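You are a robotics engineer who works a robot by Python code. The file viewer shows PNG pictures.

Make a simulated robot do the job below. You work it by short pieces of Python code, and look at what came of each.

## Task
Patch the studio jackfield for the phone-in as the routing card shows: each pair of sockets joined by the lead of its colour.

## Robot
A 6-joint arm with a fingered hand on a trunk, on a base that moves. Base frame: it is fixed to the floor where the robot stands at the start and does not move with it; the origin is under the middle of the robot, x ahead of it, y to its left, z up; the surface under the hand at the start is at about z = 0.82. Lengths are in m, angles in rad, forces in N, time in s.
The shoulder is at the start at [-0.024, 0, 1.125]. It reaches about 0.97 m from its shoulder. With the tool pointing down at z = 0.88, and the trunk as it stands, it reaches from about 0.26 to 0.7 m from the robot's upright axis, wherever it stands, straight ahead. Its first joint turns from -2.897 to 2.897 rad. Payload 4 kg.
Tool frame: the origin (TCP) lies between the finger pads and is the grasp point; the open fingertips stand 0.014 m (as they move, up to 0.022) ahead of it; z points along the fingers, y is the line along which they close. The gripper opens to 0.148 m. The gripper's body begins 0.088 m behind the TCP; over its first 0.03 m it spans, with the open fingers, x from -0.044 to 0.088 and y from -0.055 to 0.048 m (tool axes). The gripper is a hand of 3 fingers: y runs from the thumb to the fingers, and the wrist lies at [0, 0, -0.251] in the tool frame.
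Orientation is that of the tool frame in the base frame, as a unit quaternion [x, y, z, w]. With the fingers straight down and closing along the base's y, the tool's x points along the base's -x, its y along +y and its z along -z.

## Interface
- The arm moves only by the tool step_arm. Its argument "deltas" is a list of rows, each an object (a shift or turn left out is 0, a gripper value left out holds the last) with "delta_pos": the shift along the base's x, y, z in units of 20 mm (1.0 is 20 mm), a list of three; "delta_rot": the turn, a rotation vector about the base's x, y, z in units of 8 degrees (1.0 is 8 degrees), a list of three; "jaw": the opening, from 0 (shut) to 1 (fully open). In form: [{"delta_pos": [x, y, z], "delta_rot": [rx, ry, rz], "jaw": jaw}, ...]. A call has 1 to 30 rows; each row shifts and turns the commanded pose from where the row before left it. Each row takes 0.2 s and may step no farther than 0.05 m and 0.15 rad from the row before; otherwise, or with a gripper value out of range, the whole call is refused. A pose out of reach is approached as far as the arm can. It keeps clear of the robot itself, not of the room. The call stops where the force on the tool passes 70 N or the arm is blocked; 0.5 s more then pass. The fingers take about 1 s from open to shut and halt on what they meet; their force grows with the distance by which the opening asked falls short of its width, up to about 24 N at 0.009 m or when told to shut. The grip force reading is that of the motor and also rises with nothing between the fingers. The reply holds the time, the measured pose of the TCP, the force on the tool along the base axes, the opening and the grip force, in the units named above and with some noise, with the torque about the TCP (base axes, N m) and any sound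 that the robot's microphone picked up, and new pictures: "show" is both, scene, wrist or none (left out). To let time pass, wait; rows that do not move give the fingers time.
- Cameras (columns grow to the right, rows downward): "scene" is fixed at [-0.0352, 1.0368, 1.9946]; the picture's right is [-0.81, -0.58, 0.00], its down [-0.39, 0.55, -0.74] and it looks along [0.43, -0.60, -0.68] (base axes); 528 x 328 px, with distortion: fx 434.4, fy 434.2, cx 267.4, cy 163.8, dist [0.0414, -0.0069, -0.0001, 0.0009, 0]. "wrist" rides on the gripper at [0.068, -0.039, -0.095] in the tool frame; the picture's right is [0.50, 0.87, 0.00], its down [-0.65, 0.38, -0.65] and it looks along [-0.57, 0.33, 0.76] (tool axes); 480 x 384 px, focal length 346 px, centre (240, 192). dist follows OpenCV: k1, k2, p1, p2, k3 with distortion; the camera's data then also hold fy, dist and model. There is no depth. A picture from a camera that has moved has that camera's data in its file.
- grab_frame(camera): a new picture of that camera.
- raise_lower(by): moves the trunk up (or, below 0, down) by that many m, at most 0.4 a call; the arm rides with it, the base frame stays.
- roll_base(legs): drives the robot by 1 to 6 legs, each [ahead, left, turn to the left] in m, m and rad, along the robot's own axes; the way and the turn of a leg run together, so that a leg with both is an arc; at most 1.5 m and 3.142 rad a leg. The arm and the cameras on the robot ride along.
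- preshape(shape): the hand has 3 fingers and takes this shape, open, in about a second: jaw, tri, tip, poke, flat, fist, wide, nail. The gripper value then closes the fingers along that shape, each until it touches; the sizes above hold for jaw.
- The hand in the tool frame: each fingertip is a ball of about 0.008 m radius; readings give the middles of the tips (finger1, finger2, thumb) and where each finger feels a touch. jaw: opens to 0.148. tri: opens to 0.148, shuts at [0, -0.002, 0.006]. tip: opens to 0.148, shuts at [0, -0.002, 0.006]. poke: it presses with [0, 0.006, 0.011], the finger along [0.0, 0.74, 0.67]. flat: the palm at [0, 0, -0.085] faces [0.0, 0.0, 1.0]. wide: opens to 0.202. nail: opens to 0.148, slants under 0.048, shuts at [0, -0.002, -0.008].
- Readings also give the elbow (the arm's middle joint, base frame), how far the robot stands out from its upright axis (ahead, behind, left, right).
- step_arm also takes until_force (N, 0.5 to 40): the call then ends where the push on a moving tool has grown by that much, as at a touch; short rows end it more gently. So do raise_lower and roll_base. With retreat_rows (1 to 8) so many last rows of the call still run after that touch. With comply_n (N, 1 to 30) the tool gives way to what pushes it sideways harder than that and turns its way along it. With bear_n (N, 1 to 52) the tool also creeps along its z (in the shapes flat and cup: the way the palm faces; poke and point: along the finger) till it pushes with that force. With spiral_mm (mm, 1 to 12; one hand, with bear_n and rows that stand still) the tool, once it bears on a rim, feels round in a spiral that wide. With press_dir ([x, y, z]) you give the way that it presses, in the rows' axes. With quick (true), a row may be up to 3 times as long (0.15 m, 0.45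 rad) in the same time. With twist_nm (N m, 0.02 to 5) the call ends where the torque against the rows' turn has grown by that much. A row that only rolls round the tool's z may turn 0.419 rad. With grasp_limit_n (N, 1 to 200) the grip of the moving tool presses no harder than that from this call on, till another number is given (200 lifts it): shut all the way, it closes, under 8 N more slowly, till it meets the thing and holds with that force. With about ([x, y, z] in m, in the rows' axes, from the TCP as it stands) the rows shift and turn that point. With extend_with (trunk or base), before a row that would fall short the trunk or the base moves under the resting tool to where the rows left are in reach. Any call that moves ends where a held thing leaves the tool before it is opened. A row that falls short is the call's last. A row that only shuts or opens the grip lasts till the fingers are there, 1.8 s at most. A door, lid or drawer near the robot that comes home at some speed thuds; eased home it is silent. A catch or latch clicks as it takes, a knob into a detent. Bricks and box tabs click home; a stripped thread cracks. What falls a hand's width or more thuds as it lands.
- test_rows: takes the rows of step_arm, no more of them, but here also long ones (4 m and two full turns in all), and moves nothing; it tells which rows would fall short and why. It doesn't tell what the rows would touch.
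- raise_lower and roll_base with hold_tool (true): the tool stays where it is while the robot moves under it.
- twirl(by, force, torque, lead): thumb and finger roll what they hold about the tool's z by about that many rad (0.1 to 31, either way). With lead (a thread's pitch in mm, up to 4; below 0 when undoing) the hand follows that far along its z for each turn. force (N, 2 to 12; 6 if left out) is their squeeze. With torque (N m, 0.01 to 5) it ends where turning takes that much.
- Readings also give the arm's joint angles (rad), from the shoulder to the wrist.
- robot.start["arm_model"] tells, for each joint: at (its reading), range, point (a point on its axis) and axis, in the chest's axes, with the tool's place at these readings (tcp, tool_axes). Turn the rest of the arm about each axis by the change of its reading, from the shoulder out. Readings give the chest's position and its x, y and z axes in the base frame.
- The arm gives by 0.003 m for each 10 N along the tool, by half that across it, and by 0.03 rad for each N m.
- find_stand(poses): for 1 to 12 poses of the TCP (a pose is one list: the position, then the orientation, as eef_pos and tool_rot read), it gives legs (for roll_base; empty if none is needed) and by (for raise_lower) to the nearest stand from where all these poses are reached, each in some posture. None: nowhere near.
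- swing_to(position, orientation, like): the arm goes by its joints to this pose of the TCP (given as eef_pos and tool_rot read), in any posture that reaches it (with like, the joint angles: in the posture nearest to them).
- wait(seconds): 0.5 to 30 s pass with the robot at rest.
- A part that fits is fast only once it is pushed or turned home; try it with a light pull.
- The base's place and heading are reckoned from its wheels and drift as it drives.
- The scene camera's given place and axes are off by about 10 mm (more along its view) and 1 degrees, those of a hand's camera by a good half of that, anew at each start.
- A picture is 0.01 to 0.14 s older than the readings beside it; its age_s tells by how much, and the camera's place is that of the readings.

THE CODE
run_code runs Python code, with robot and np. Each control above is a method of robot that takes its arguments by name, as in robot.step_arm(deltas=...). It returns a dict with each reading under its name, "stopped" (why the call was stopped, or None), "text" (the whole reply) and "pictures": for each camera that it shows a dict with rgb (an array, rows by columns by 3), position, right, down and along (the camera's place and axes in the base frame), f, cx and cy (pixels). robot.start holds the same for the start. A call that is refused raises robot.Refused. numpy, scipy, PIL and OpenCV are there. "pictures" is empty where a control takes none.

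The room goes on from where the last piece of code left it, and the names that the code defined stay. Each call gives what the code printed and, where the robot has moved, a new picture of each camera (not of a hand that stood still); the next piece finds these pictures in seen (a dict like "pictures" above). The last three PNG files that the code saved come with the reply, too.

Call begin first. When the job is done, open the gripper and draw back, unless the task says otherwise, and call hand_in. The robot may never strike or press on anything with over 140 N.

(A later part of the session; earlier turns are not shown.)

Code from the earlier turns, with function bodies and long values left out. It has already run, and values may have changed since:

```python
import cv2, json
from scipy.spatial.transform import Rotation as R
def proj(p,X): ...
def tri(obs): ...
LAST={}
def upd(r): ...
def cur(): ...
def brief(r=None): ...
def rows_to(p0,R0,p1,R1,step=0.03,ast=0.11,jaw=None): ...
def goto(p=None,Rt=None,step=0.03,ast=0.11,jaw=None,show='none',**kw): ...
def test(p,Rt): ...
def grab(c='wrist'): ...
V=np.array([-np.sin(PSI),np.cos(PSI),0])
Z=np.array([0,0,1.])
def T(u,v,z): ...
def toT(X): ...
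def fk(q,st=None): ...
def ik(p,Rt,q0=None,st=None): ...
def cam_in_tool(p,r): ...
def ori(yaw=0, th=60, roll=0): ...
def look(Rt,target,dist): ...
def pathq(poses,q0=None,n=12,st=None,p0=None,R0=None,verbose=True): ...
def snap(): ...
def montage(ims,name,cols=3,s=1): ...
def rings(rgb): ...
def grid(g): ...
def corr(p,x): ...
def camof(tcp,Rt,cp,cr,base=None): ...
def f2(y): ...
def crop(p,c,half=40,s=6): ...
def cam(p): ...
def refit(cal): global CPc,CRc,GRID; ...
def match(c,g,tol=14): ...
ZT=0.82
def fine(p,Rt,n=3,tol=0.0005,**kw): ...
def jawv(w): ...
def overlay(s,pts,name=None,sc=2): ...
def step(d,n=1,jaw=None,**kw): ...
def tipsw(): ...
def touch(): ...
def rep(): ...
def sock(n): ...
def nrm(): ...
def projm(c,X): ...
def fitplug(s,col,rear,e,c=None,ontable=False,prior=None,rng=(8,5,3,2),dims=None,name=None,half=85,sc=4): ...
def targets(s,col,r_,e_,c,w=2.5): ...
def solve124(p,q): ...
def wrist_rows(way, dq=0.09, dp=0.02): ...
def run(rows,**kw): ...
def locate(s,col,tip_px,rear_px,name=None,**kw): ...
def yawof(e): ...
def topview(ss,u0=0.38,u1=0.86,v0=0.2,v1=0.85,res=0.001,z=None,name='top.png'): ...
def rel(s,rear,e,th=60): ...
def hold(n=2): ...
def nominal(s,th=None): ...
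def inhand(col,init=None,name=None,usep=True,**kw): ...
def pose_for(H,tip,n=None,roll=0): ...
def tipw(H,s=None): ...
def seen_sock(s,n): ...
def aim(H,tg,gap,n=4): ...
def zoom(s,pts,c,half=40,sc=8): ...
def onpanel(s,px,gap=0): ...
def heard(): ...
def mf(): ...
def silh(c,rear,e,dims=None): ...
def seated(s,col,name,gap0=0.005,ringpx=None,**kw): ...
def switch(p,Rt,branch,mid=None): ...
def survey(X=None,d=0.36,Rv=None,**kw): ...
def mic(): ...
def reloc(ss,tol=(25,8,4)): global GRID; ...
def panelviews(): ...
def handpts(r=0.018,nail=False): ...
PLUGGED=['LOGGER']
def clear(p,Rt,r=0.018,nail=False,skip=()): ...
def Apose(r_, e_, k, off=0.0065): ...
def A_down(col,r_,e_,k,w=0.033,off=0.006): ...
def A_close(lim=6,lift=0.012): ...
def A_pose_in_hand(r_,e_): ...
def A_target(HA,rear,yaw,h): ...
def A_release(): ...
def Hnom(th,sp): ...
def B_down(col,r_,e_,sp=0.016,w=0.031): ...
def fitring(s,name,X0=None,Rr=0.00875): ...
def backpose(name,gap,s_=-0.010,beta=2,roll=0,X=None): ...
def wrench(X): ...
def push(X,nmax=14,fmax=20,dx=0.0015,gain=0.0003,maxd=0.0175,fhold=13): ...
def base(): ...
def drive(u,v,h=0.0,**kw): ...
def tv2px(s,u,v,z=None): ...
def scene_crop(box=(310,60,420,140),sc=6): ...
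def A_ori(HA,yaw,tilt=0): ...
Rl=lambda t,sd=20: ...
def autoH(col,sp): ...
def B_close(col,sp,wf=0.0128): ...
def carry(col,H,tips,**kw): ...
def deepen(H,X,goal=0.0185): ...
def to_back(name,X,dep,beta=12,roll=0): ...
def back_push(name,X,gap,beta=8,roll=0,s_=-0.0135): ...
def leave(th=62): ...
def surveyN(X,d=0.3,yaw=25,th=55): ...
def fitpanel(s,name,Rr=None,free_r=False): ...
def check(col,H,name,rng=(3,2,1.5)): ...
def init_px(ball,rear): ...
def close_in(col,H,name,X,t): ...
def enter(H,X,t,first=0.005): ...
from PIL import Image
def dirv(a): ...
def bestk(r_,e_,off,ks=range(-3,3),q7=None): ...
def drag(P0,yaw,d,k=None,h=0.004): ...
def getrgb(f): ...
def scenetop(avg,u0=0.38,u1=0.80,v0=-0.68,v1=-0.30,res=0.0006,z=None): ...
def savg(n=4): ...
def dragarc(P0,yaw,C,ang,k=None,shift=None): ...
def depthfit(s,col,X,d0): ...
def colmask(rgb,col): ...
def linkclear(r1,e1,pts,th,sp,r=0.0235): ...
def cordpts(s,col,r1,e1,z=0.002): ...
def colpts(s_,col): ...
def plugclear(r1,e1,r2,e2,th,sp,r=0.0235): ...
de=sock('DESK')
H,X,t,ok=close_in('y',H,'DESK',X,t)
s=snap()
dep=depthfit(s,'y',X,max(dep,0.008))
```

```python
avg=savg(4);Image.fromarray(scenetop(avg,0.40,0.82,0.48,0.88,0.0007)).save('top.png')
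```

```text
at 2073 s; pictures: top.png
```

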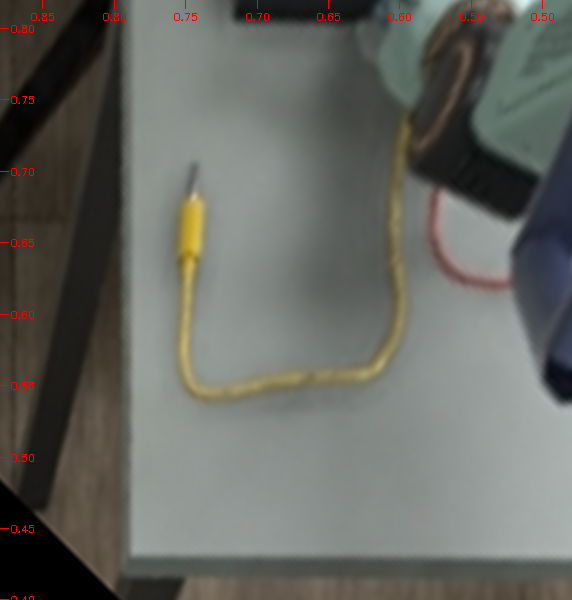

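```python
step(Z*0,1,jaw=jawv(0.02),grasp_limit_n=200);step(Z*0,1,jaw=jawv(0.03));hold();rep()
step(-nrm()*0.018+Z*0.001,5,until_force=3);hold();rep()
s=snap();dep=depthfit(s,'y',X,0.018);gap=0.030-dep;print(gap)
pT,R9=backpose('DESK',gap,-0.0135,8,-5,X);print(pathq([(pT,R9)]))
p0,R0=cur()
for f in (0.25,0.5,0.75,1):print(clear(p0+(pT-p0)*f,R.from_rotvec((R9*R0.inv()).as_rotvec()*f)*R0,0.023))
goto(pT,R9,step=0.004,ast=0.05,until_force=4);hold();print(LAST['stopped'],mf())
avg=savg(4);Image.fromarray(scenetop(avg,0.40,0.82,0.48,0.88,0.0007)).save('top.png')
```

```text
w 0.0288 gf 0.0 F [0.08, 0.41, 0.11] z 0.9103 tips [[0.0198, 0.0119, 0.0065], [-0.0182, 0.0118, 0.0056], [0.0001, -0.0234, 0.0061]] [] [0.9264 0.901  0.8952] None
w 0.0288 gf 0.0 F [0.3, -0.03, -0.27] z 0.912 tips [[0.0198, 0.0119, 0.0065], [-0.0182, 0.0118, 0.0056], [0.0001, -0.0234, 0.0061]] [] [0.9281 0.9027 0.8969] None
init 0.012 depth 0.0144 51 0.55
init 0.015 depth 0.0144 51 0.51
init 0.018 depth 0.0142 49 0.45
0.015570943694467394
[0.7195 0.6169 0.9014] q [-0.2   0.94  0.    1.93  0.2  -1.3   0.9 ] min|q6| 0.67 margin 0.63 err 0.0000 jump 0.06
(np.True_, array([-0.2003,  0.9396,  0.    ,  1.9296,  0.1998, -1.2971,  0.9047]))
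{'mic': 187, 'panel': 33, 'table': 62, 'LOGGER': 22, 'TAPE': 212, 'DELAY': 80, 'PHONE': 54, 'CUE': 141, 'VAN': 103}
{'mic': 184, 'panel': 40, 'table': 58, 'LOGGER': 24, 'TAPE': 214, 'DELAY': 80, 'PHONE': 56, 'CUE': 141, 'VAN': 107}
{'mic': 180, 'panel': 47, 'table': 53, 'LOGGER': 26, 'TAPE': 217, 'DELAY': 81, 'PHONE': 59, 'CUE': 141, 'VAN': 111}
{'mic': 177, 'panel': 53, 'table': 43, 'LOGGER': 28, 'TAPE': 219, 'DELAY': 82, 'PHONE': 62, 'CUE': 142, 'VAN': 115}
None [-0.0612  0.1824  0.5   ]
at 2080 s; pictures: scene, wrist, a.png, top.png
```

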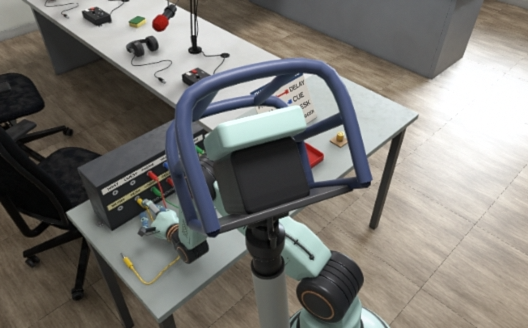

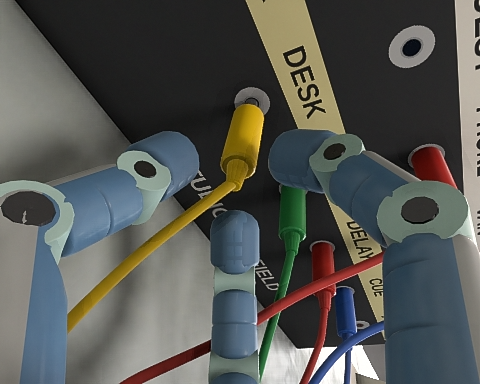

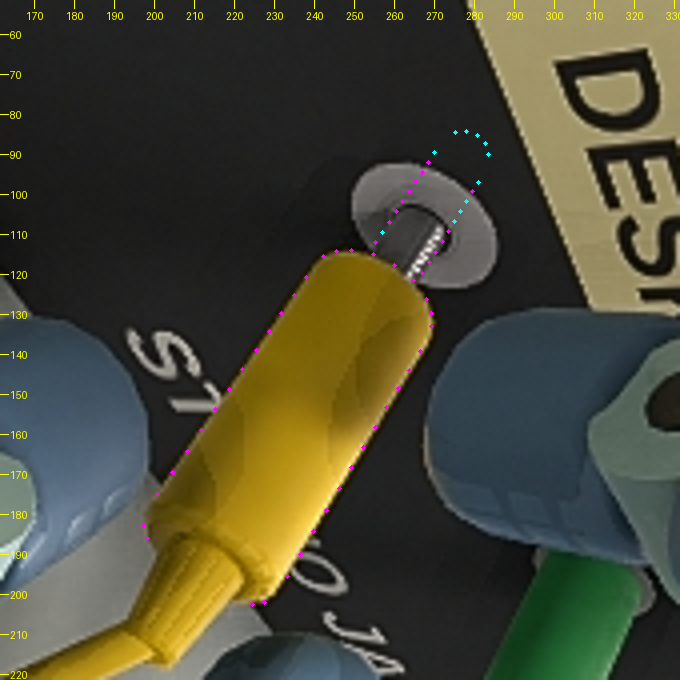

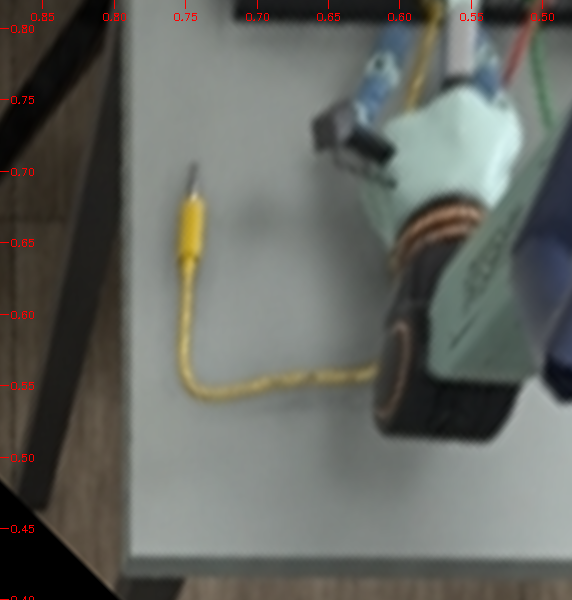

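```python
ok=back_push('DESK',X,gap,beta=8,roll=-5);print(ok)
avg=savg(4);Image.fromarray(scenetop(avg,0.40,0.82,0.48,0.88,0.0007)).save('top.png')
```

```text
{'mic': 178, 'panel': 54, 'table': 43, 'LOGGER': 29, 'TAPE': 220, 'DELAY': 83, 'PHONE': 62, 'CUE': 142, 'VAN': 115}
w 0.0 gf 5.4 F [-3.01, 0.57, -0.2] z 0.9003 tips [[0.0043, 0.0021, 0.0049], [-0.0064, 0.0048, 0.0074], [0.0, -0.009, 0.0075]] ['touch: [[0.0009, 0.0013, 0.0119], [-0.0011, 0.0029, 0.0108], -]'] [0.9043 0.8968 0.8942] None
[0.0015 0.0001 0.0021] [-5.7  0.   0.2] [-0.02 -0.01 -0.02] 5.1 [] 
[0.0014 0.0001 0.001 ] [-9.  -0.4  1.7] [0.02 0.09 0.03] 5.0 [] 
[ 0.0018 -0.0017  0.0022] [-10.3  -0.1   1.3] [-0.03  0.06 -0.04] 4.7 [] 
[ 0.0027 -0.001   0.0015] [-11.9  -0.2   0.2] [ 0.01  0.03 -0.04] 4.7 [] 
[ 0.0065 -0.0006  0.0015] [-9.5  0.4  0.7] [ 0.01  0.05 -0.  ] 4.8 [] 
[ 0.0091 -0.0003  0.002 ] [-10.3   0.    2.2] [-0.01  0.14  0.01] 5.2 [] 
[ 0.0105 -0.0013  0.0028] [-10.4   0.7   0.6] [-0.02 -0.01 -0.11] 5.1 [] 
[ 0.0129 -0.0002  0.002 ] [-10.4  -0.2   0.3] [-0.04  0.01 -0.  ] 4.8 ['heard: snap'] 
after [-14.2776  -1.1493   0.58  ] []
True
at 2098 s; pictures: scene, wrist, a.png, top.png
```

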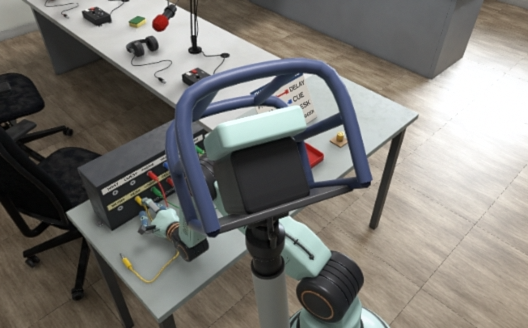

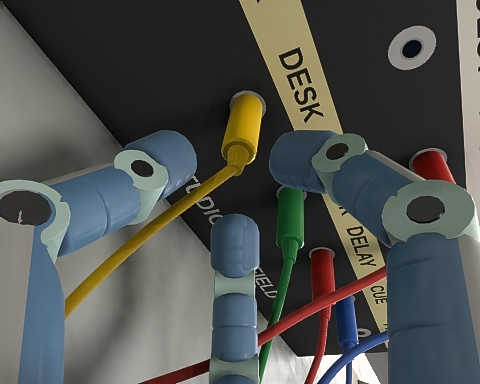

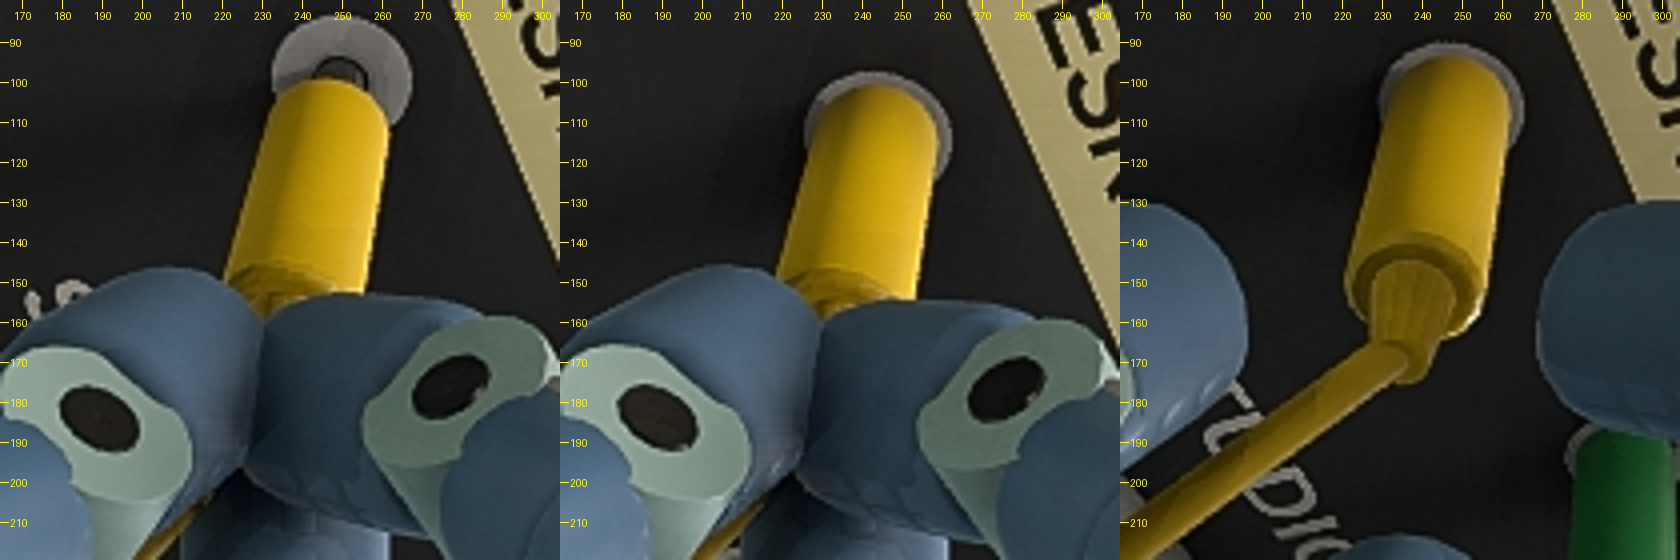

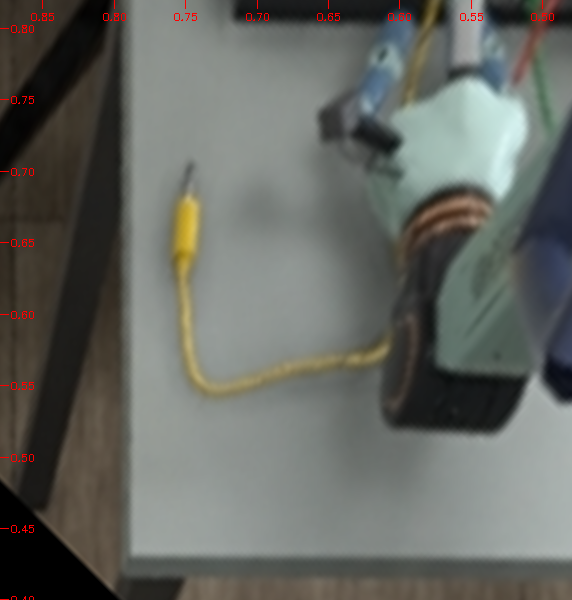

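```python
PLUGGED.append('DESK')
step(-nrm()*0.008+Z*0.012,3,until_force=4);leave();print(LAST['stopped'],toT(cur()[0]))
goto(T(0.62,0.66,1.0),ori(0,60),step=0.012,until_force=4)
s=surveyN(T(0.65,0.73,ZT),0.27,yaw=15,th=55)
topview([s],0.48,0.82,0.54,0.86,0.0006);
```

```text
None [0.6887 0.6173 0.985 ]
[0.5688 0.7967 0.96  ] q [-0.6   0.47  0.    2.22  0.51 -0.68  0.77] min|q6| 0.68 margin 0.31 err 0.0000 jump 0.02
at 2111 s; pictures: scene, wrist, top.png
```

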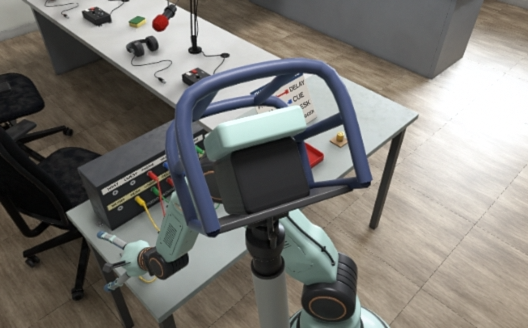

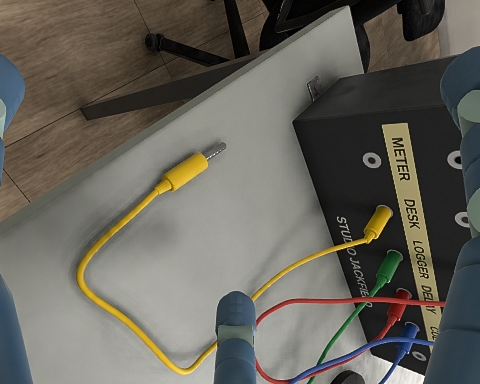

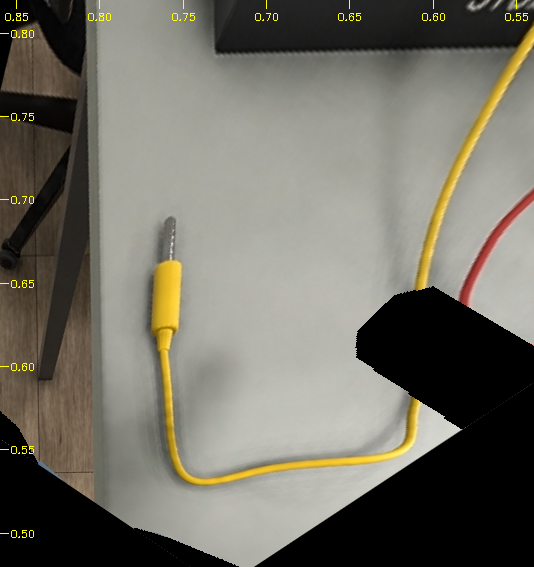

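```python
r1,e1,info=locate(s,'y',(226,145),(169,182))
print(pathq([(r1+e1*0.014+Z*0.015,ori(yawof(e1),56))]))
TH=56
step(Z*0,1,jaw=jawv(0.04))
r_,e_=B_down('y',r1,e1,0.0135)
print(tipsw()[:,2])
```

```text
rear [0.6195 0.7633 0.8273] yaw -3.0 len 0.0664 61 0.43
[0.6334 0.7626 0.8423] q [-0.56  0.85  0.    1.93  0.77 -0.83  0.78] min|q6| 0.70 margin 0.37 err 0.0000 jump 0.03
(np.True_, array([-0.5634,  0.8524,  0.    ,  1.927 ,  0.772 , -0.8289,  0.7755]))
[0.619  0.7626 0.8273] -2.422330771371341 54 0.41
w 0.0311 gf 0.0 F [0.0, 0.0, 1.2] z 0.8417 tips [[0.0206, 0.0109, 0.0061], [-0.0196, 0.0121, 0.0064], [0.0006, -0.0232, 0.0057]] ['touch: [-, -, [-0.0046, -0.0246, 0.015]]'] [0.8576 0.8291 0.8293] stopped in row 8: the force on the tool changed by as much as was asked; the commanded pose now lies on the row's line, as far along as the tool got
[0.8578 0.8293 0.8295]
at 2122 s; pictures: scene, wrist, a.png
```

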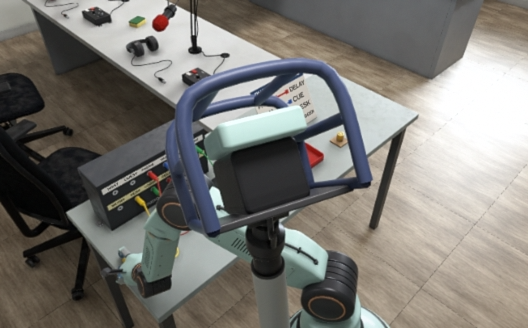

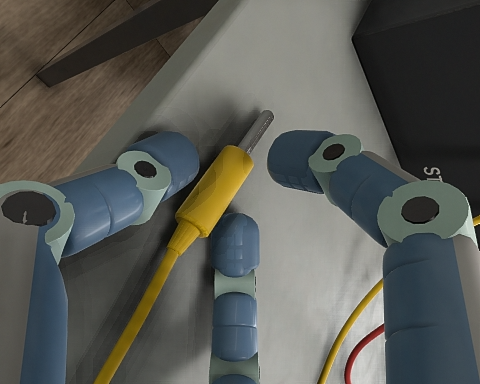

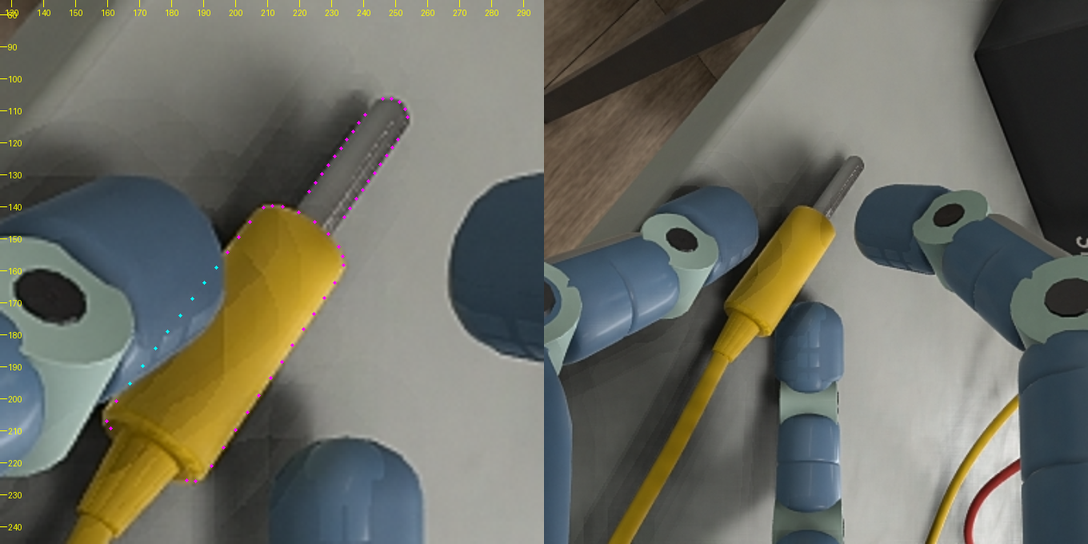

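```python
H=B_close('y',0.0135)
ho=sock('HOST');print(toT(ho))
tips=[(T(0.69,0.735,0.88),-2,0),(T(0.71,0.70,0.95),0,0),(ho-nrm()*0.05+Z*0.002,0,0)]
ok,_=pathq([pose_for(H,tp,n=R.from_euler('z',yw,degrees=True).apply(nrm()),roll=ro) for tp,yw,ro in tips+[(ho+nrm()*0.018,0,0)]]);print(ok)
if ok and LAST['grip_force']>2:H=carry('y',H,tips,until_force=4)
```

```text
w 0.0182 gf 5.3 F [-1.08, 2.39, 9.55] z 0.8378 tips [[0.008, 0.0046, 0.003], [-0.0116, 0.0086, 0.0054], [-0.0006, -0.015, 0.0036]] ['touch: [-, [-0.0104, 0.0029, 0.0052], [-0.0043, -0.0135, 0.0097]]'] [0.8438 0.83   0.8292] None
w 0.0161 gf 3.5 F [-0.16, 0.03, -0.11] z 0.8484 tips [[0.0085, 0.0041, 0.0031], [-0.0119, 0.0069, 0.0043], [-0.0001, -0.0163, 0.0048]] ['touch: [-, [-0.0094, 0.0007, 0.0065], [-0.0044, -0.012, 0.0059]]'] [0.8545 0.8403 0.8389] None
tips(s,lat,up) [[17.7, -2.0, 17.6], [10.4, -12.5, 2.9], [11.4, 13.5, 2.9]] pitch -1.7 yaw 3.0 tip [ 0.055   0.0037 -0.0133] n 41 0.49 gf 4.5 w 0.0161
[0.7897 0.6824 0.9748]
[0.6345 0.7353 0.8917] q [-0.53  0.73  0.    2.01  0.79 -0.83  0.71] min|q6| 0.82 margin 0.55 err 0.0000 jump 0.01
[0.6545 0.6984 0.9617] q [-0.44  0.55  0.    2.06  0.72 -0.69  0.64] min|q6| 0.69 margin 0.50 err 0.0000 jump 0.02
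[0.6842 0.6798 0.9885] q [-0.37  0.51  0.    1.99  0.73 -0.6   0.57] min|q6| 0.60 margin 0.51 err 0.0000 jump 0.01
[0.7522 0.6811 0.9865] q [-0.33  0.62  0.    1.75  0.81 -0.48  0.43] min|q6| 0.48 margin 0.59 err 0.0000 jump 0.02
True
{'mic': 316, 'panel': 132, 'table': 52, 'LOGGER': 183, 'TAPE': 364, 'DELAY': 237, 'PHONE': 196, 'CUE': 294, 'VAN': 252, 'DESK': 133}
tips(s,lat,up) [[18.1, -2.1, 17.8], [10.5, -12.6, 3.3], [11.1, 13.4, 3.3]] pitch 0.3 yaw 2.2 tip [ 0.0553  0.0029 -0.0118] n 45 0.7 gf 4.5 w 0.0165
{'mic': 297, 'panel': 112, 'table': 123, 'LOGGER': 149, 'TAPE': 310, 'DELAY': 200, 'PHONE': 141, 'CUE': 257, 'VAN': 194, 'DESK': 105}
tips(s,lat,up) [[18.5, -2.3, 17.3], [10.7, -12.8, 2.8], [11.4, 13.2, 2.8]] pitch 0.8 yaw 2.2 tip [ 0.055   0.0031 -0.0109] n 44 0.41 gf 4.8 w 0.0165
{'mic': 278, 'panel': 82, 'table': 149, 'LOGGER': 131, 'TAPE': 282, 'DELAY': 180, 'PHONE': 106, 'CUE': 236, 'VAN': 162, 'DESK': 92}
tips(s,lat,up) [[18.1, -2.3, 17.7], [10.4, -12.9, 3.2], [11.0, 13.2, 3.2]] pitch 0.5 yaw 2.1 tip [ 0.0553  0.0031 -0.0116] n 41 0.62 gf 4.0 w 0.0165
at 2146 s; pictures: scene, wrist, a.png
```

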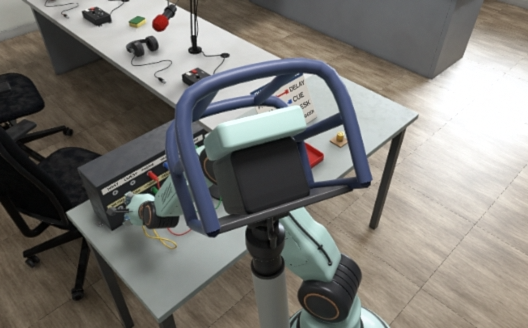

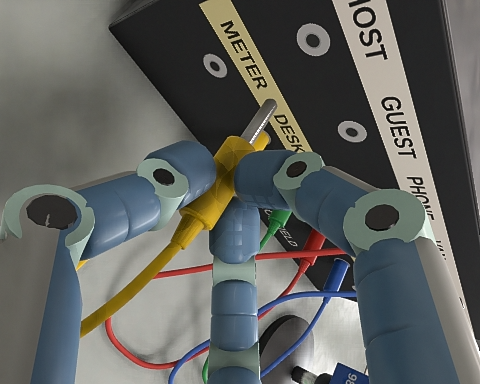

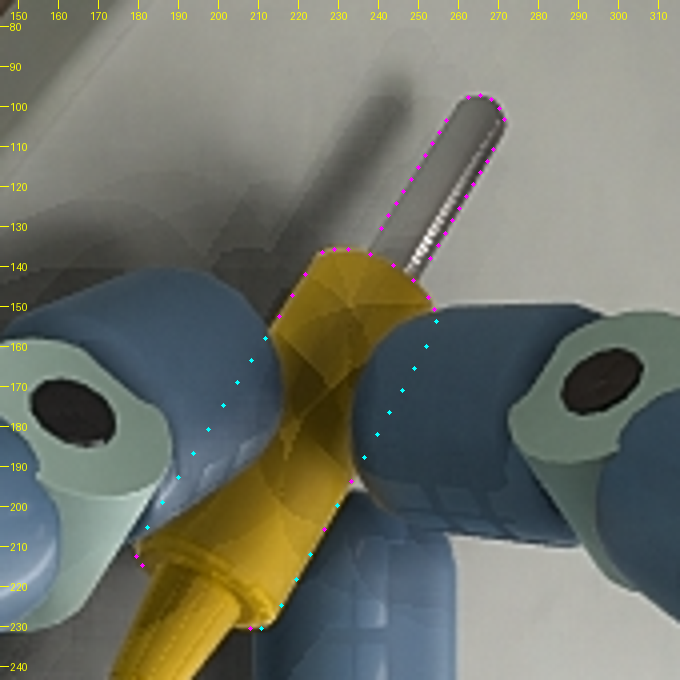

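```python
H=carry('y',H,[(ho-nrm()*0.010,0,0)],until_force=4)
H,X,t,s=check('y',H,'HOST')
```

```text
{'mic': 276, 'panel': 42, 'table': 147, 'LOGGER': 115, 'TAPE': 270, 'DELAY': 168, 'PHONE': 88, 'CUE': 225, 'VAN': 147, 'DESK': 76}
tips(s,lat,up) [[18.6, -1.8, 17.8], [10.3, -12.3, 3.5], [11.5, 13.7, 3.5]] pitch 2.1 yaw 3.6 tip [ 0.0552  0.0041 -0.0103] n 35 0.71 gf 4.3 w 0.0165
tips(s,lat,up) [[18.5, -1.6, 18.0], [10.2, -12.2, 3.7], [11.5, 13.9, 3.7]] pitch 2.1 yaw 3.8 tip [ 0.0552  0.0043 -0.0105] n 35 0.56 gf 4.3 w 0.0165
ring [0.0008 0.0004 0.0003] 110 0.08 tip-ring [-0.0091  0.0007  0.0004] dir [-0.0014  0.0284  0.0287] F [ 0.0694 -0.1708 -0.24  ]
at 2150 s; pictures: scene, wrist, a.png
```

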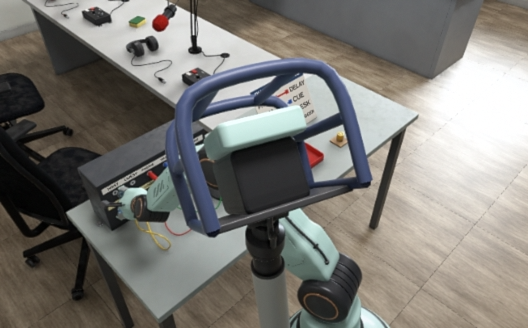

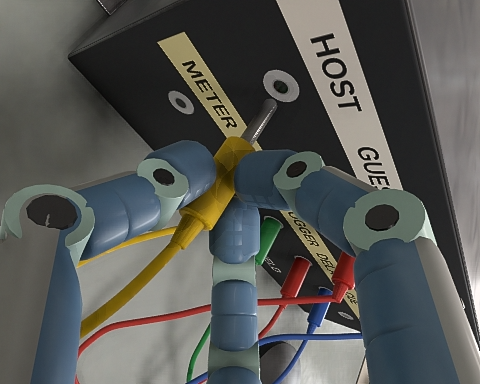

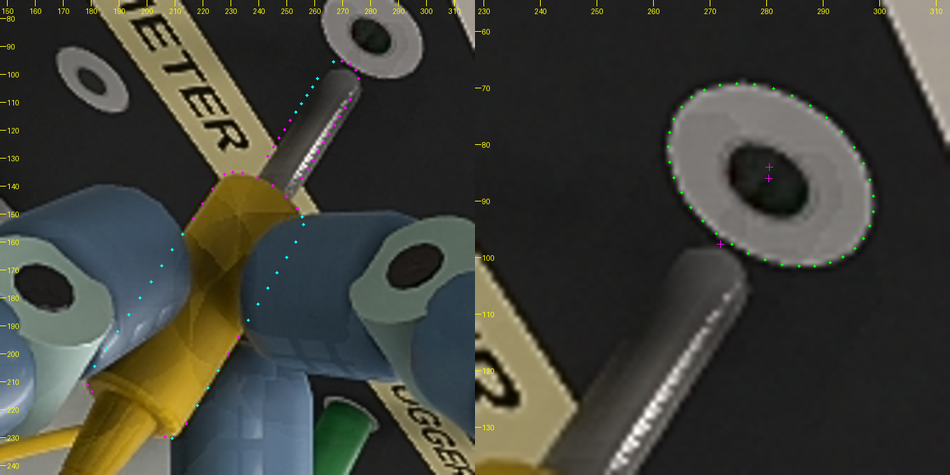

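```python
H=init_px((269.6,104.8),(195,219))
H,X,t,s=check('y',H,'HOST',rng=(1.5,1.2))
```

```text
tips(s,lat,up) [[18.5, -2.6, 17.3], [10.8, -13.2, 2.8], [11.2, 12.9, 2.8]] pitch 0.9 yaw 1.7 tip [ 0.055   0.0028 -0.0107] n 36 0.29 gf 3.8 w 0.0165
ring [0.0008 0.0004 0.0003] 110 0.07 tip-ring [-0.0094 -0.0008  0.0002] dir [ 0.0001 -0.0099  0.0102] F [ 0.1815 -0.3548 -0.11  ]
at 2150 s; pictures: scene, wrist, a.png
```

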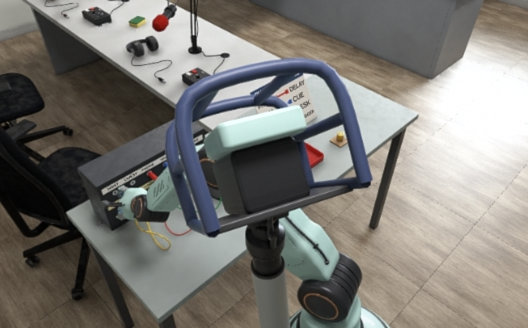

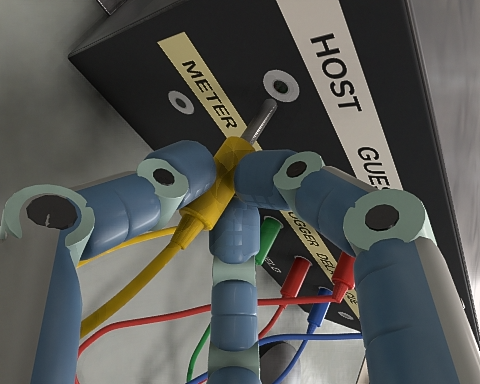

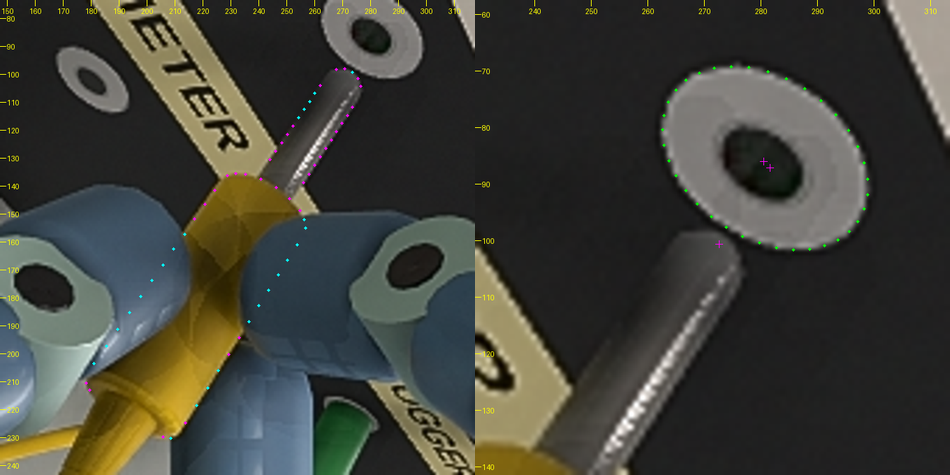

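```python
H,X,t,ok=close_in('y',H,'HOST',X,t);print(ok)
if ok:
    dep=enter(H,X,t);print(dep)
    s=snap();dep=depthfit(s,'y',X,max(dep,0.008));rep();print(clear(*cur(),0.016))
```

```text
tips(s,lat,up) [[18.8, -2.7, 17.1], [11.0, -13.3, 2.6], [11.4, 12.8, 2.6]] pitch 1.2 yaw 1.8 tip [ 0.0549  0.0031 -0.0103] n 37 0.3 gf 4.0 w 0.0165
ring [-0.0013 -0.0007  0.0003] 104 0.09 tip-ring [-0.0038  0.0004 -0.0001] dir [ 0.     -0.0099  0.0151] F [-0.0114 -0.0526 -0.16  ]
True
depth [ 0.0047 -0.0001 -0.0003] [ 0.2206 -0.1656 -0.17  ] gf 4.5 
depth [0.0125 0.0004 0.0014] [-1.3399  0.0074 -0.05  ] gf 4.5 
depth [0.0167 0.0002 0.0022] [-3.7262 -0.3949 -0.15  ] gf 8.1 
depth [ 0.0178  0.0025 -0.0001] [-3.0903 -0.1964 -0.11  ] gf 8.4 
0.01788039076377332
init 0.0119 depth 0.0101 15 0.6
init 0.0149 depth 0.0159 16 0.92
init 0.0179 depth 0.0167 30 0.74
w 0.0157 gf 7.9 F [-3.25, 0.64, 1.34] z 0.9857 tips [[0.0033, 0.002, 0.0015], [-0.0112, 0.0071, 0.0037], [0.0, -0.0154, 0.0051]] ['touch: [[0.0003, -0.0008, 0.0083], [-0.0095, 0.0015, 0.005], [-0.0023, -0.0109, 0.0063]]'] [0.988  0.9789 0.9761] None
{'mic': 279, 'panel': 15, 'table': 146, 'LOGGER': 111, 'TAPE': 268, 'DELAY': 164, 'PHONE': 80, 'CUE': 221, 'VAN': 141, 'DESK': 70}
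at 2163 s; pictures: scene, wrist, b.png, a.png
```

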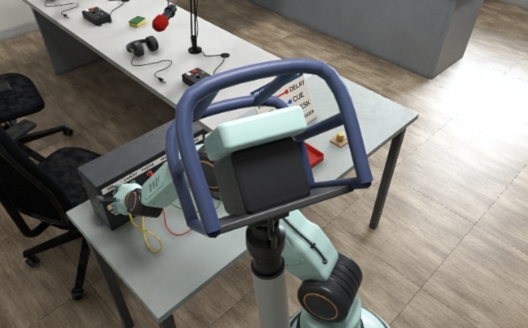

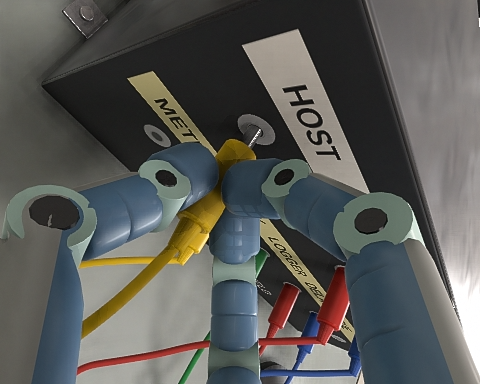

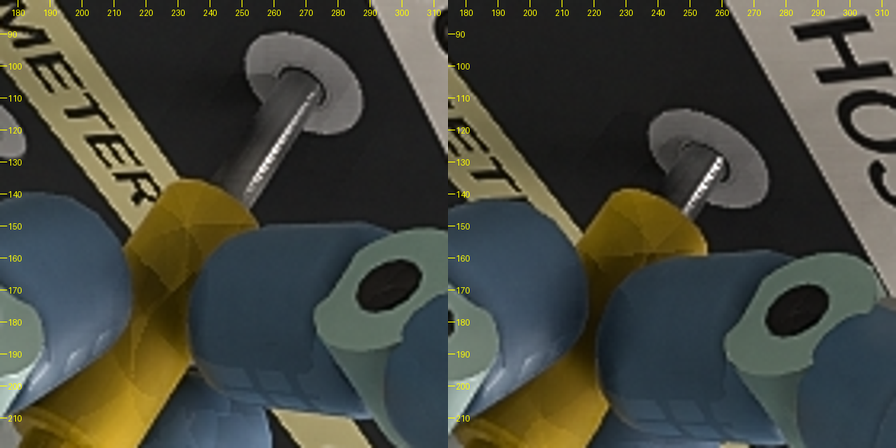

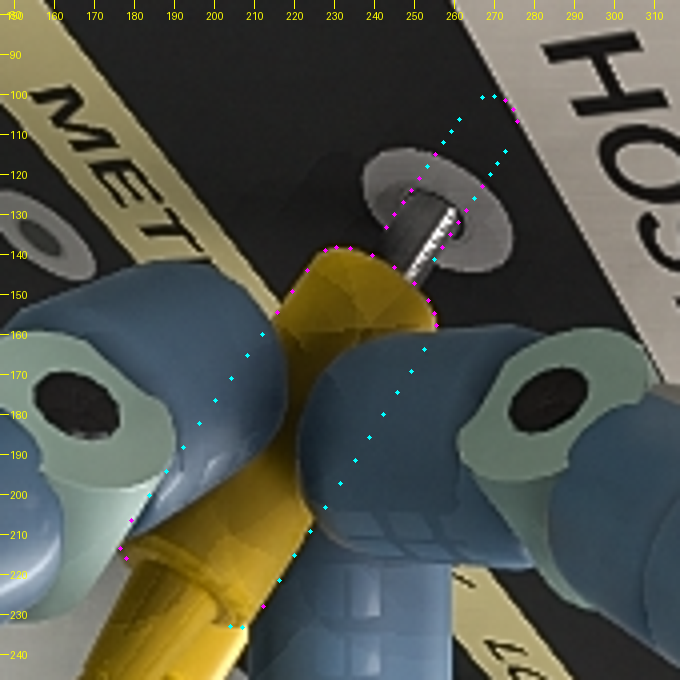

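```python
step(Z*0,1,jaw=jawv(0.02),grasp_limit_n=200);step(Z*0,1,jaw=jawv(0.03));hold();rep()
step(-nrm()*0.018+Z*0.001,5,until_force=3);hold();rep()
s=snap();dep=depthfit(s,'y',X,0.019);gap=0.030-dep;print(gap)
pT,R9=backpose('HOST',gap,-0.0135,8,0,X);print(pathq([(pT,R9)]))
p0,R0=cur()
for f in (0.5,1):print(clear(p0+(pT-p0)*f,R.from_rotvec((R9*R0.inv()).as_rotvec()*f)*R0,0.023))
```

```text
w 0.0291 gf 0.1 F [0.54, -0.12, 0.08] z 0.9857 tips [[0.0201, 0.0114, 0.0064], [-0.02, 0.0112, 0.0062], [0.0006, -0.0228, 0.0062]] [] [1.0012 0.9731 0.9726] None
w 0.0291 gf 0.0 F [0.16, -0.24, -0.29] z 0.9881 tips [[0.0201, 0.0114, 0.0064], [-0.02, 0.0112, 0.0062], [0.0006, -0.0228, 0.0062]] [] [1.0036 0.9755 0.975 ] None
init 0.013 depth 0.0147 46 0.76
init 0.016 depth 0.0149 45 0.59
init 0.019 depth 0.0161 44 0.72
0.015304788068391088
[0.7171 0.6802 0.9759] q [-0.33  0.76  0.    1.97  0.34 -1.18  0.91] min|q6| 0.51 margin 0.59 err 0.0000 jump 0.10
(np.True_, array([-0.3331,  0.7619,  0.    ,  1.974 ,  0.3396, -1.1789,  0.9128]))
{'mic': 272, 'panel': 40, 'table': 136, 'LOGGER': 102, 'TAPE': 265, 'DELAY': 157, 'PHONE': 81, 'CUE': 214, 'VAN': 141, 'DESK': 62}
{'mic': 264, 'panel': 54, 'table': 117, 'LOGGER': 98, 'TAPE': 265, 'DELAY': 152, 'PHONE': 84, 'CUE': 210, 'VAN': 143, 'DESK': 56}
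at 2167 s; pictures: scene, wrist, a.png
```

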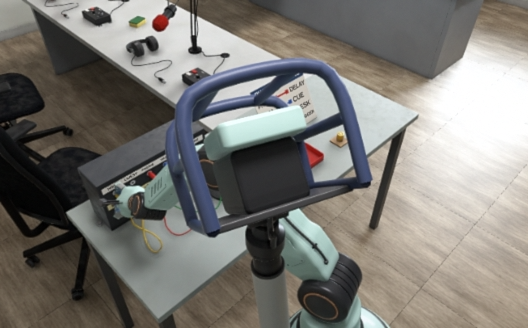

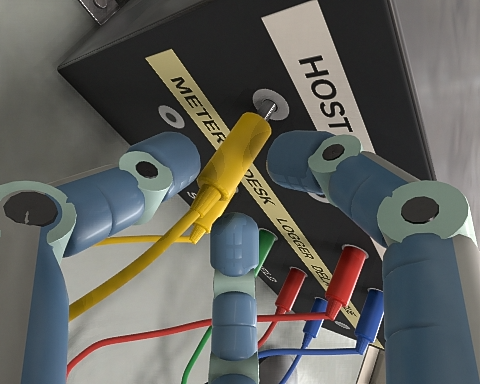

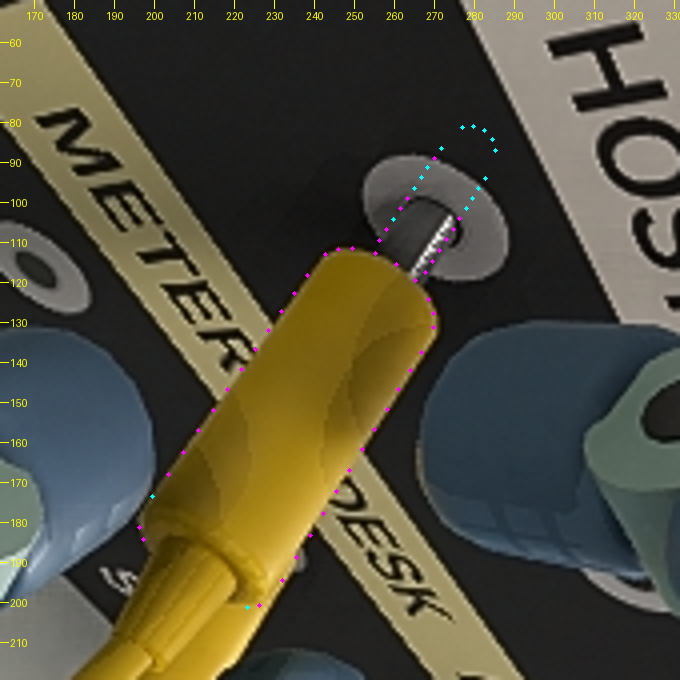

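```python
ok=back_push('HOST',X,gap,beta=8,roll=0);print(ok)
```

```text
{'mic': 264, 'panel': 55, 'table': 117, 'LOGGER': 99, 'TAPE': 266, 'DELAY': 152, 'PHONE': 84, 'CUE': 210, 'VAN': 144, 'DESK': 57}
w 0.0 gf 5.1 F [-2.42, 0.26, -0.06] z 0.9755 tips [[0.0053, 0.0026, 0.0063], [-0.0097, 0.0063, 0.0067], [0.0004, -0.0075, 0.0072]] ['touch: [[0.0013, 0.001, 0.0096], -, -]'] [0.9805 0.9694 0.9711] None
[0.0003 0.001  0.001 ] [-4.3 -0.3 -0.1] [0.02 0.02 0.03] 5.4 [] 
[0.0023 0.0013 0.0007] [-6.6  0.3  0.1] [-0.01 -0.   -0.05] 4.5 [] 
[0.0031 0.0014 0.0005] [-8.4  0.1  0.5] [0.01 0.04 0.  ] 5.4 [] 
[0.0035 0.0009 0.0013] [-10.1  -0.5   0.2] [-0.01  0.   -0.01] 5.6 [] 
[0.0065 0.0009 0.0018] [-10.    0.2   0.2] [ 0.    0.02 -0.01] 4.9 [] 
[0.0071 0.0008 0.0018] [-10.4   0.3   1. ] [-0.02  0.04 -0.08] 5.1 [] 
[ 0.0097 -0.0001  0.0003] [-11.1  -0.3   1.2] [-0.02  0.06 -0.03] 5.1 [] 
[0.0122 0.0027 0.0017] [-9.1 -0.2  1.2] [-0.01  0.08  0.03] 5.5 [] 
[0.0139 0.0021 0.0014] [-10.9  -0.6   1. ] [-0.    0.07  0.02] 5.6 ['heard: snap'] 
after [-12.5271  -0.9455   1.2   ] []
True
at 2188 s; pictures: scene, wrist, a.png
```

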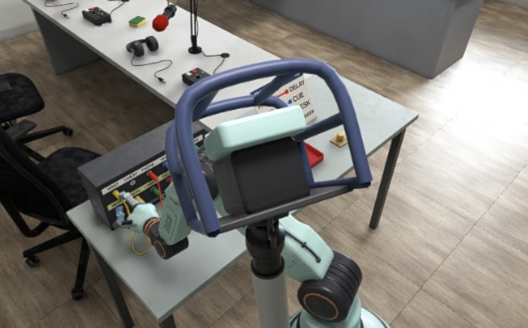

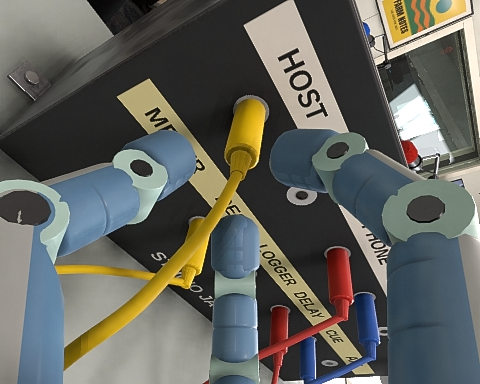

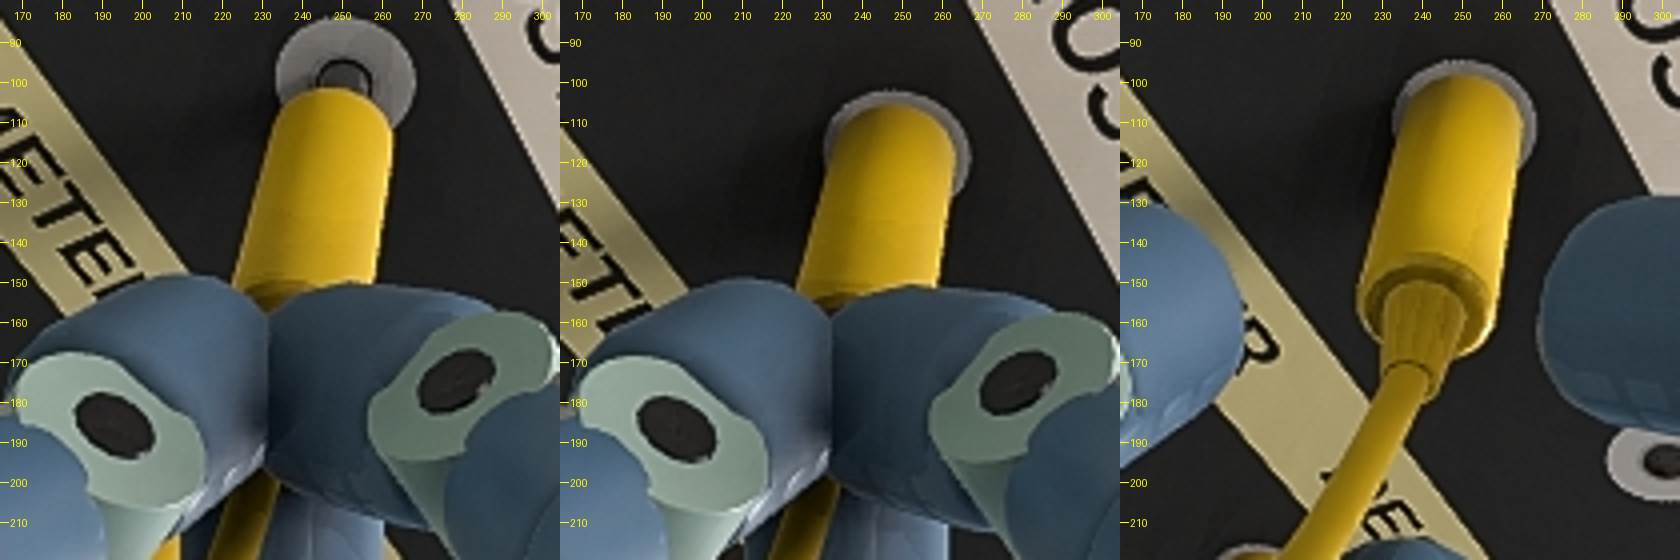

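```python
PLUGGED.append('HOST')
step(-nrm()*0.012+Z*0.012,4,until_force=4);leave();print(LAST['stopped'],toT(cur()[0]))
goto(T(0.62,0.60,1.08),ori(0,62),step=0.015,until_force=5)
switch(T(0.55,0.55,1.08),ori(0,10,-90),1)
step(Z*0,1,jaw=1.0)
fv=[]
for Rt,tg,d in [(ori(0,15,-60),T(0.77,0.53,0.92),0.40),(ori(0,-12,-60),T(0.775,0.60,0.93),0.30),(ori(0,-12,-60),T(0.775,0.43,0.93),0.30)]:
    p=look(Rt,tg,d);p[2]=max(p[2],1.09);ok,_=pathq([(p,Rt)]);c=clear(p,Rt,0.082);print(ok,c)
    if ok and min(c.values())>25:
        goto(p,Rt,step=0.02,until_force=6);hold(2);fv.append(snap())
for i,f in enumerate(fv):Image.fromarray(cv2.resize(f['rgb'][::-1,::-1],None,fx=2.2,fy=2.2,interpolation=cv2.INTER_CUBIC)).save('f%d.png'%i)
```

```text
None [0.6824 0.6822 1.0577]
switch to [-0.06  0.16  0.    1.83 -0.02  0.85 -0.45] 16 every row is in reach
[-0.059, 0.154, 0.0, 1.826, -0.026, 0.855, -0.452]
[0.6274 0.6889 1.0964] q [-0.33  0.36  0.    1.49 -0.16  0.92  0.4 ] min|q6| 0.85 margin 0.76 err 0.0000 jump 0.07
True {'mic': 260, 'panel': 131, 'table': 240, 'LOGGER': 208, 'TAPE': 275, 'DELAY': 235, 'PHONE': 144, 'CUE': 273, 'VAN': 179, 'DESK': 198, 'HOST': 142}
[0.7444 0.7021 1.09  ] q [-0.24  1.06  0.    0.21  0.02  1.83  0.25] min|q6| 0.99 margin 0.18 err 0.0580 jump 0.43
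False {'mic': 284, 'panel': 34, 'table': 247, 'LOGGER': 176, 'TAPE': 263, 'DELAY': 210, 'PHONE': 111, 'CUE': 252, 'VAN': 153, 'DESK': 160, 'HOST': 97}
[0.7444 0.5321 1.09  ] q [-0.01  1.05  0.    0.21  0.    1.87  0.01] min|q6| 0.98 margin 0.14 err 0.0424 jump 0.44
False {'mic': 144, 'panel': 34, 'table': 247, 'LOGGER': 166, 'TAPE': 125, 'DELAY': 162, 'PHONE': 96, 'CUE': 163, 'VAN': 88, 'DESK': 160, 'HOST': 112}
at 2211 s; pictures: scene, wrist, f0.png
```

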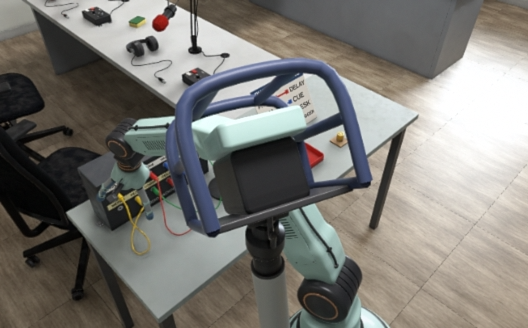

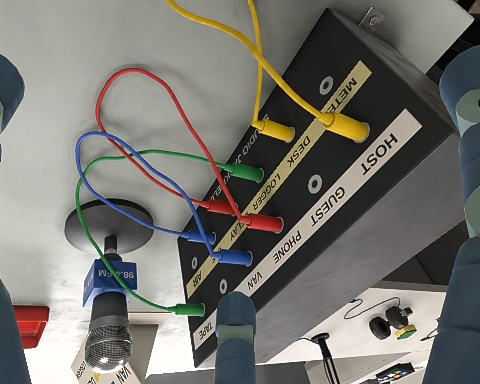

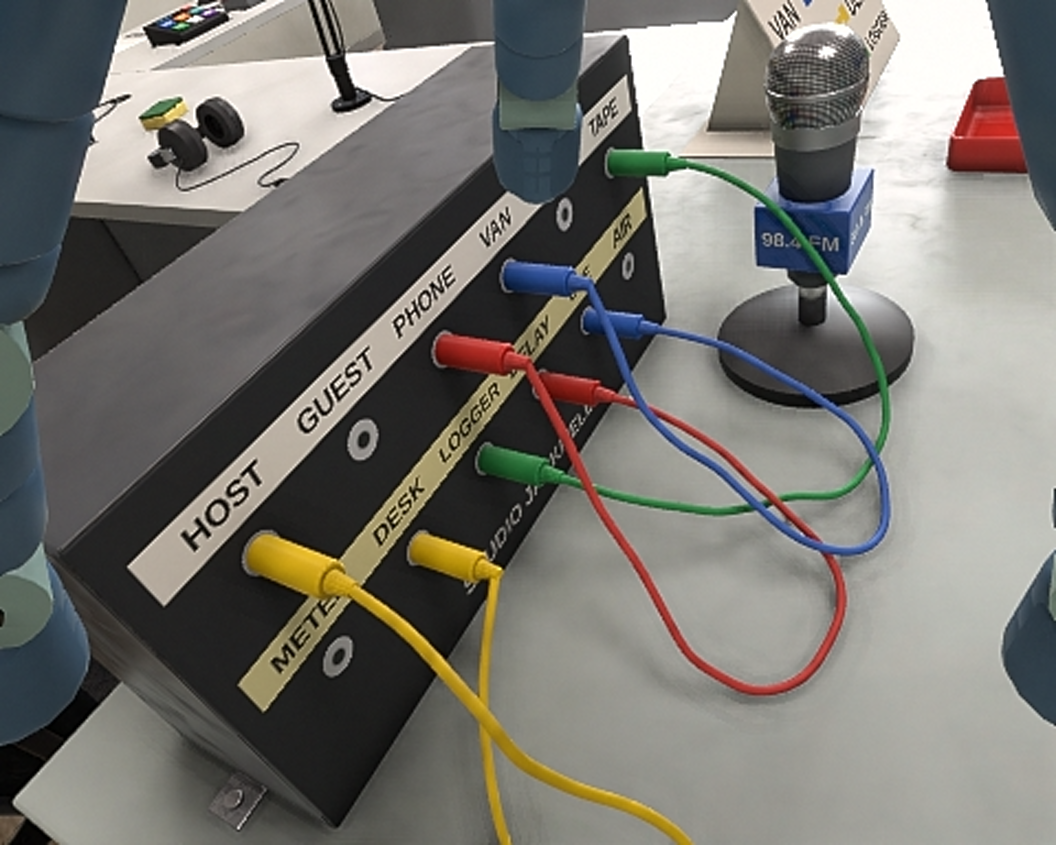

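```python
f=fv[0];ims=[]
for n in ['HOST','PHONE','VAN','TAPE','DESK','LOGGER','DELAY','CUE']:
    ce=projm(cam(f),sock(n)-nrm()*0.01)[0];im=crop(f,ce,26,6);cv2.putText(im,n,(110,300),0,0.8,(255,255,255),2);ims.append(im)
montage(ims,'a.png',4)
goto(T(0.52,0.55,1.14),ori(0,10,-90),step=0.02,until_force=6)
drive(-0.08,0.50);upd(robot.wait(seconds=3));rep();print(heard())
s=snap();Image.fromarray(cv2.resize(s['rgb'][::-1,::-1],None,fx=2,fy=2,interpolation=cv2.INTER_CUBIC)).save('w.png')
a0=robot.start['pictures']['scene']['rgb'];a1=savg(2)
montage([cv2.resize(a[40:328,50:430],None,fx=1.8,fy=1.8,interpolation=cv2.INTER_CUBIC) for a in (a0,a1)],'b.png',2)
```

```text
base (array([-0.0806,  0.4949]), 0.006000000000000005) None []
w 0.1479 gf 0.1 F [-0.05, 0.13, -0.07] z 1.1395 tips [[0.0712, 0.041, 0.0064], [-0.0705, 0.0414, 0.0063], [0.0, -0.0819, 0.0061]] [] [1.1332 1.1458 1.121 ] None
[]
at 2224 s; pictures: scene, wrist, a.png, w.png, b.png
```

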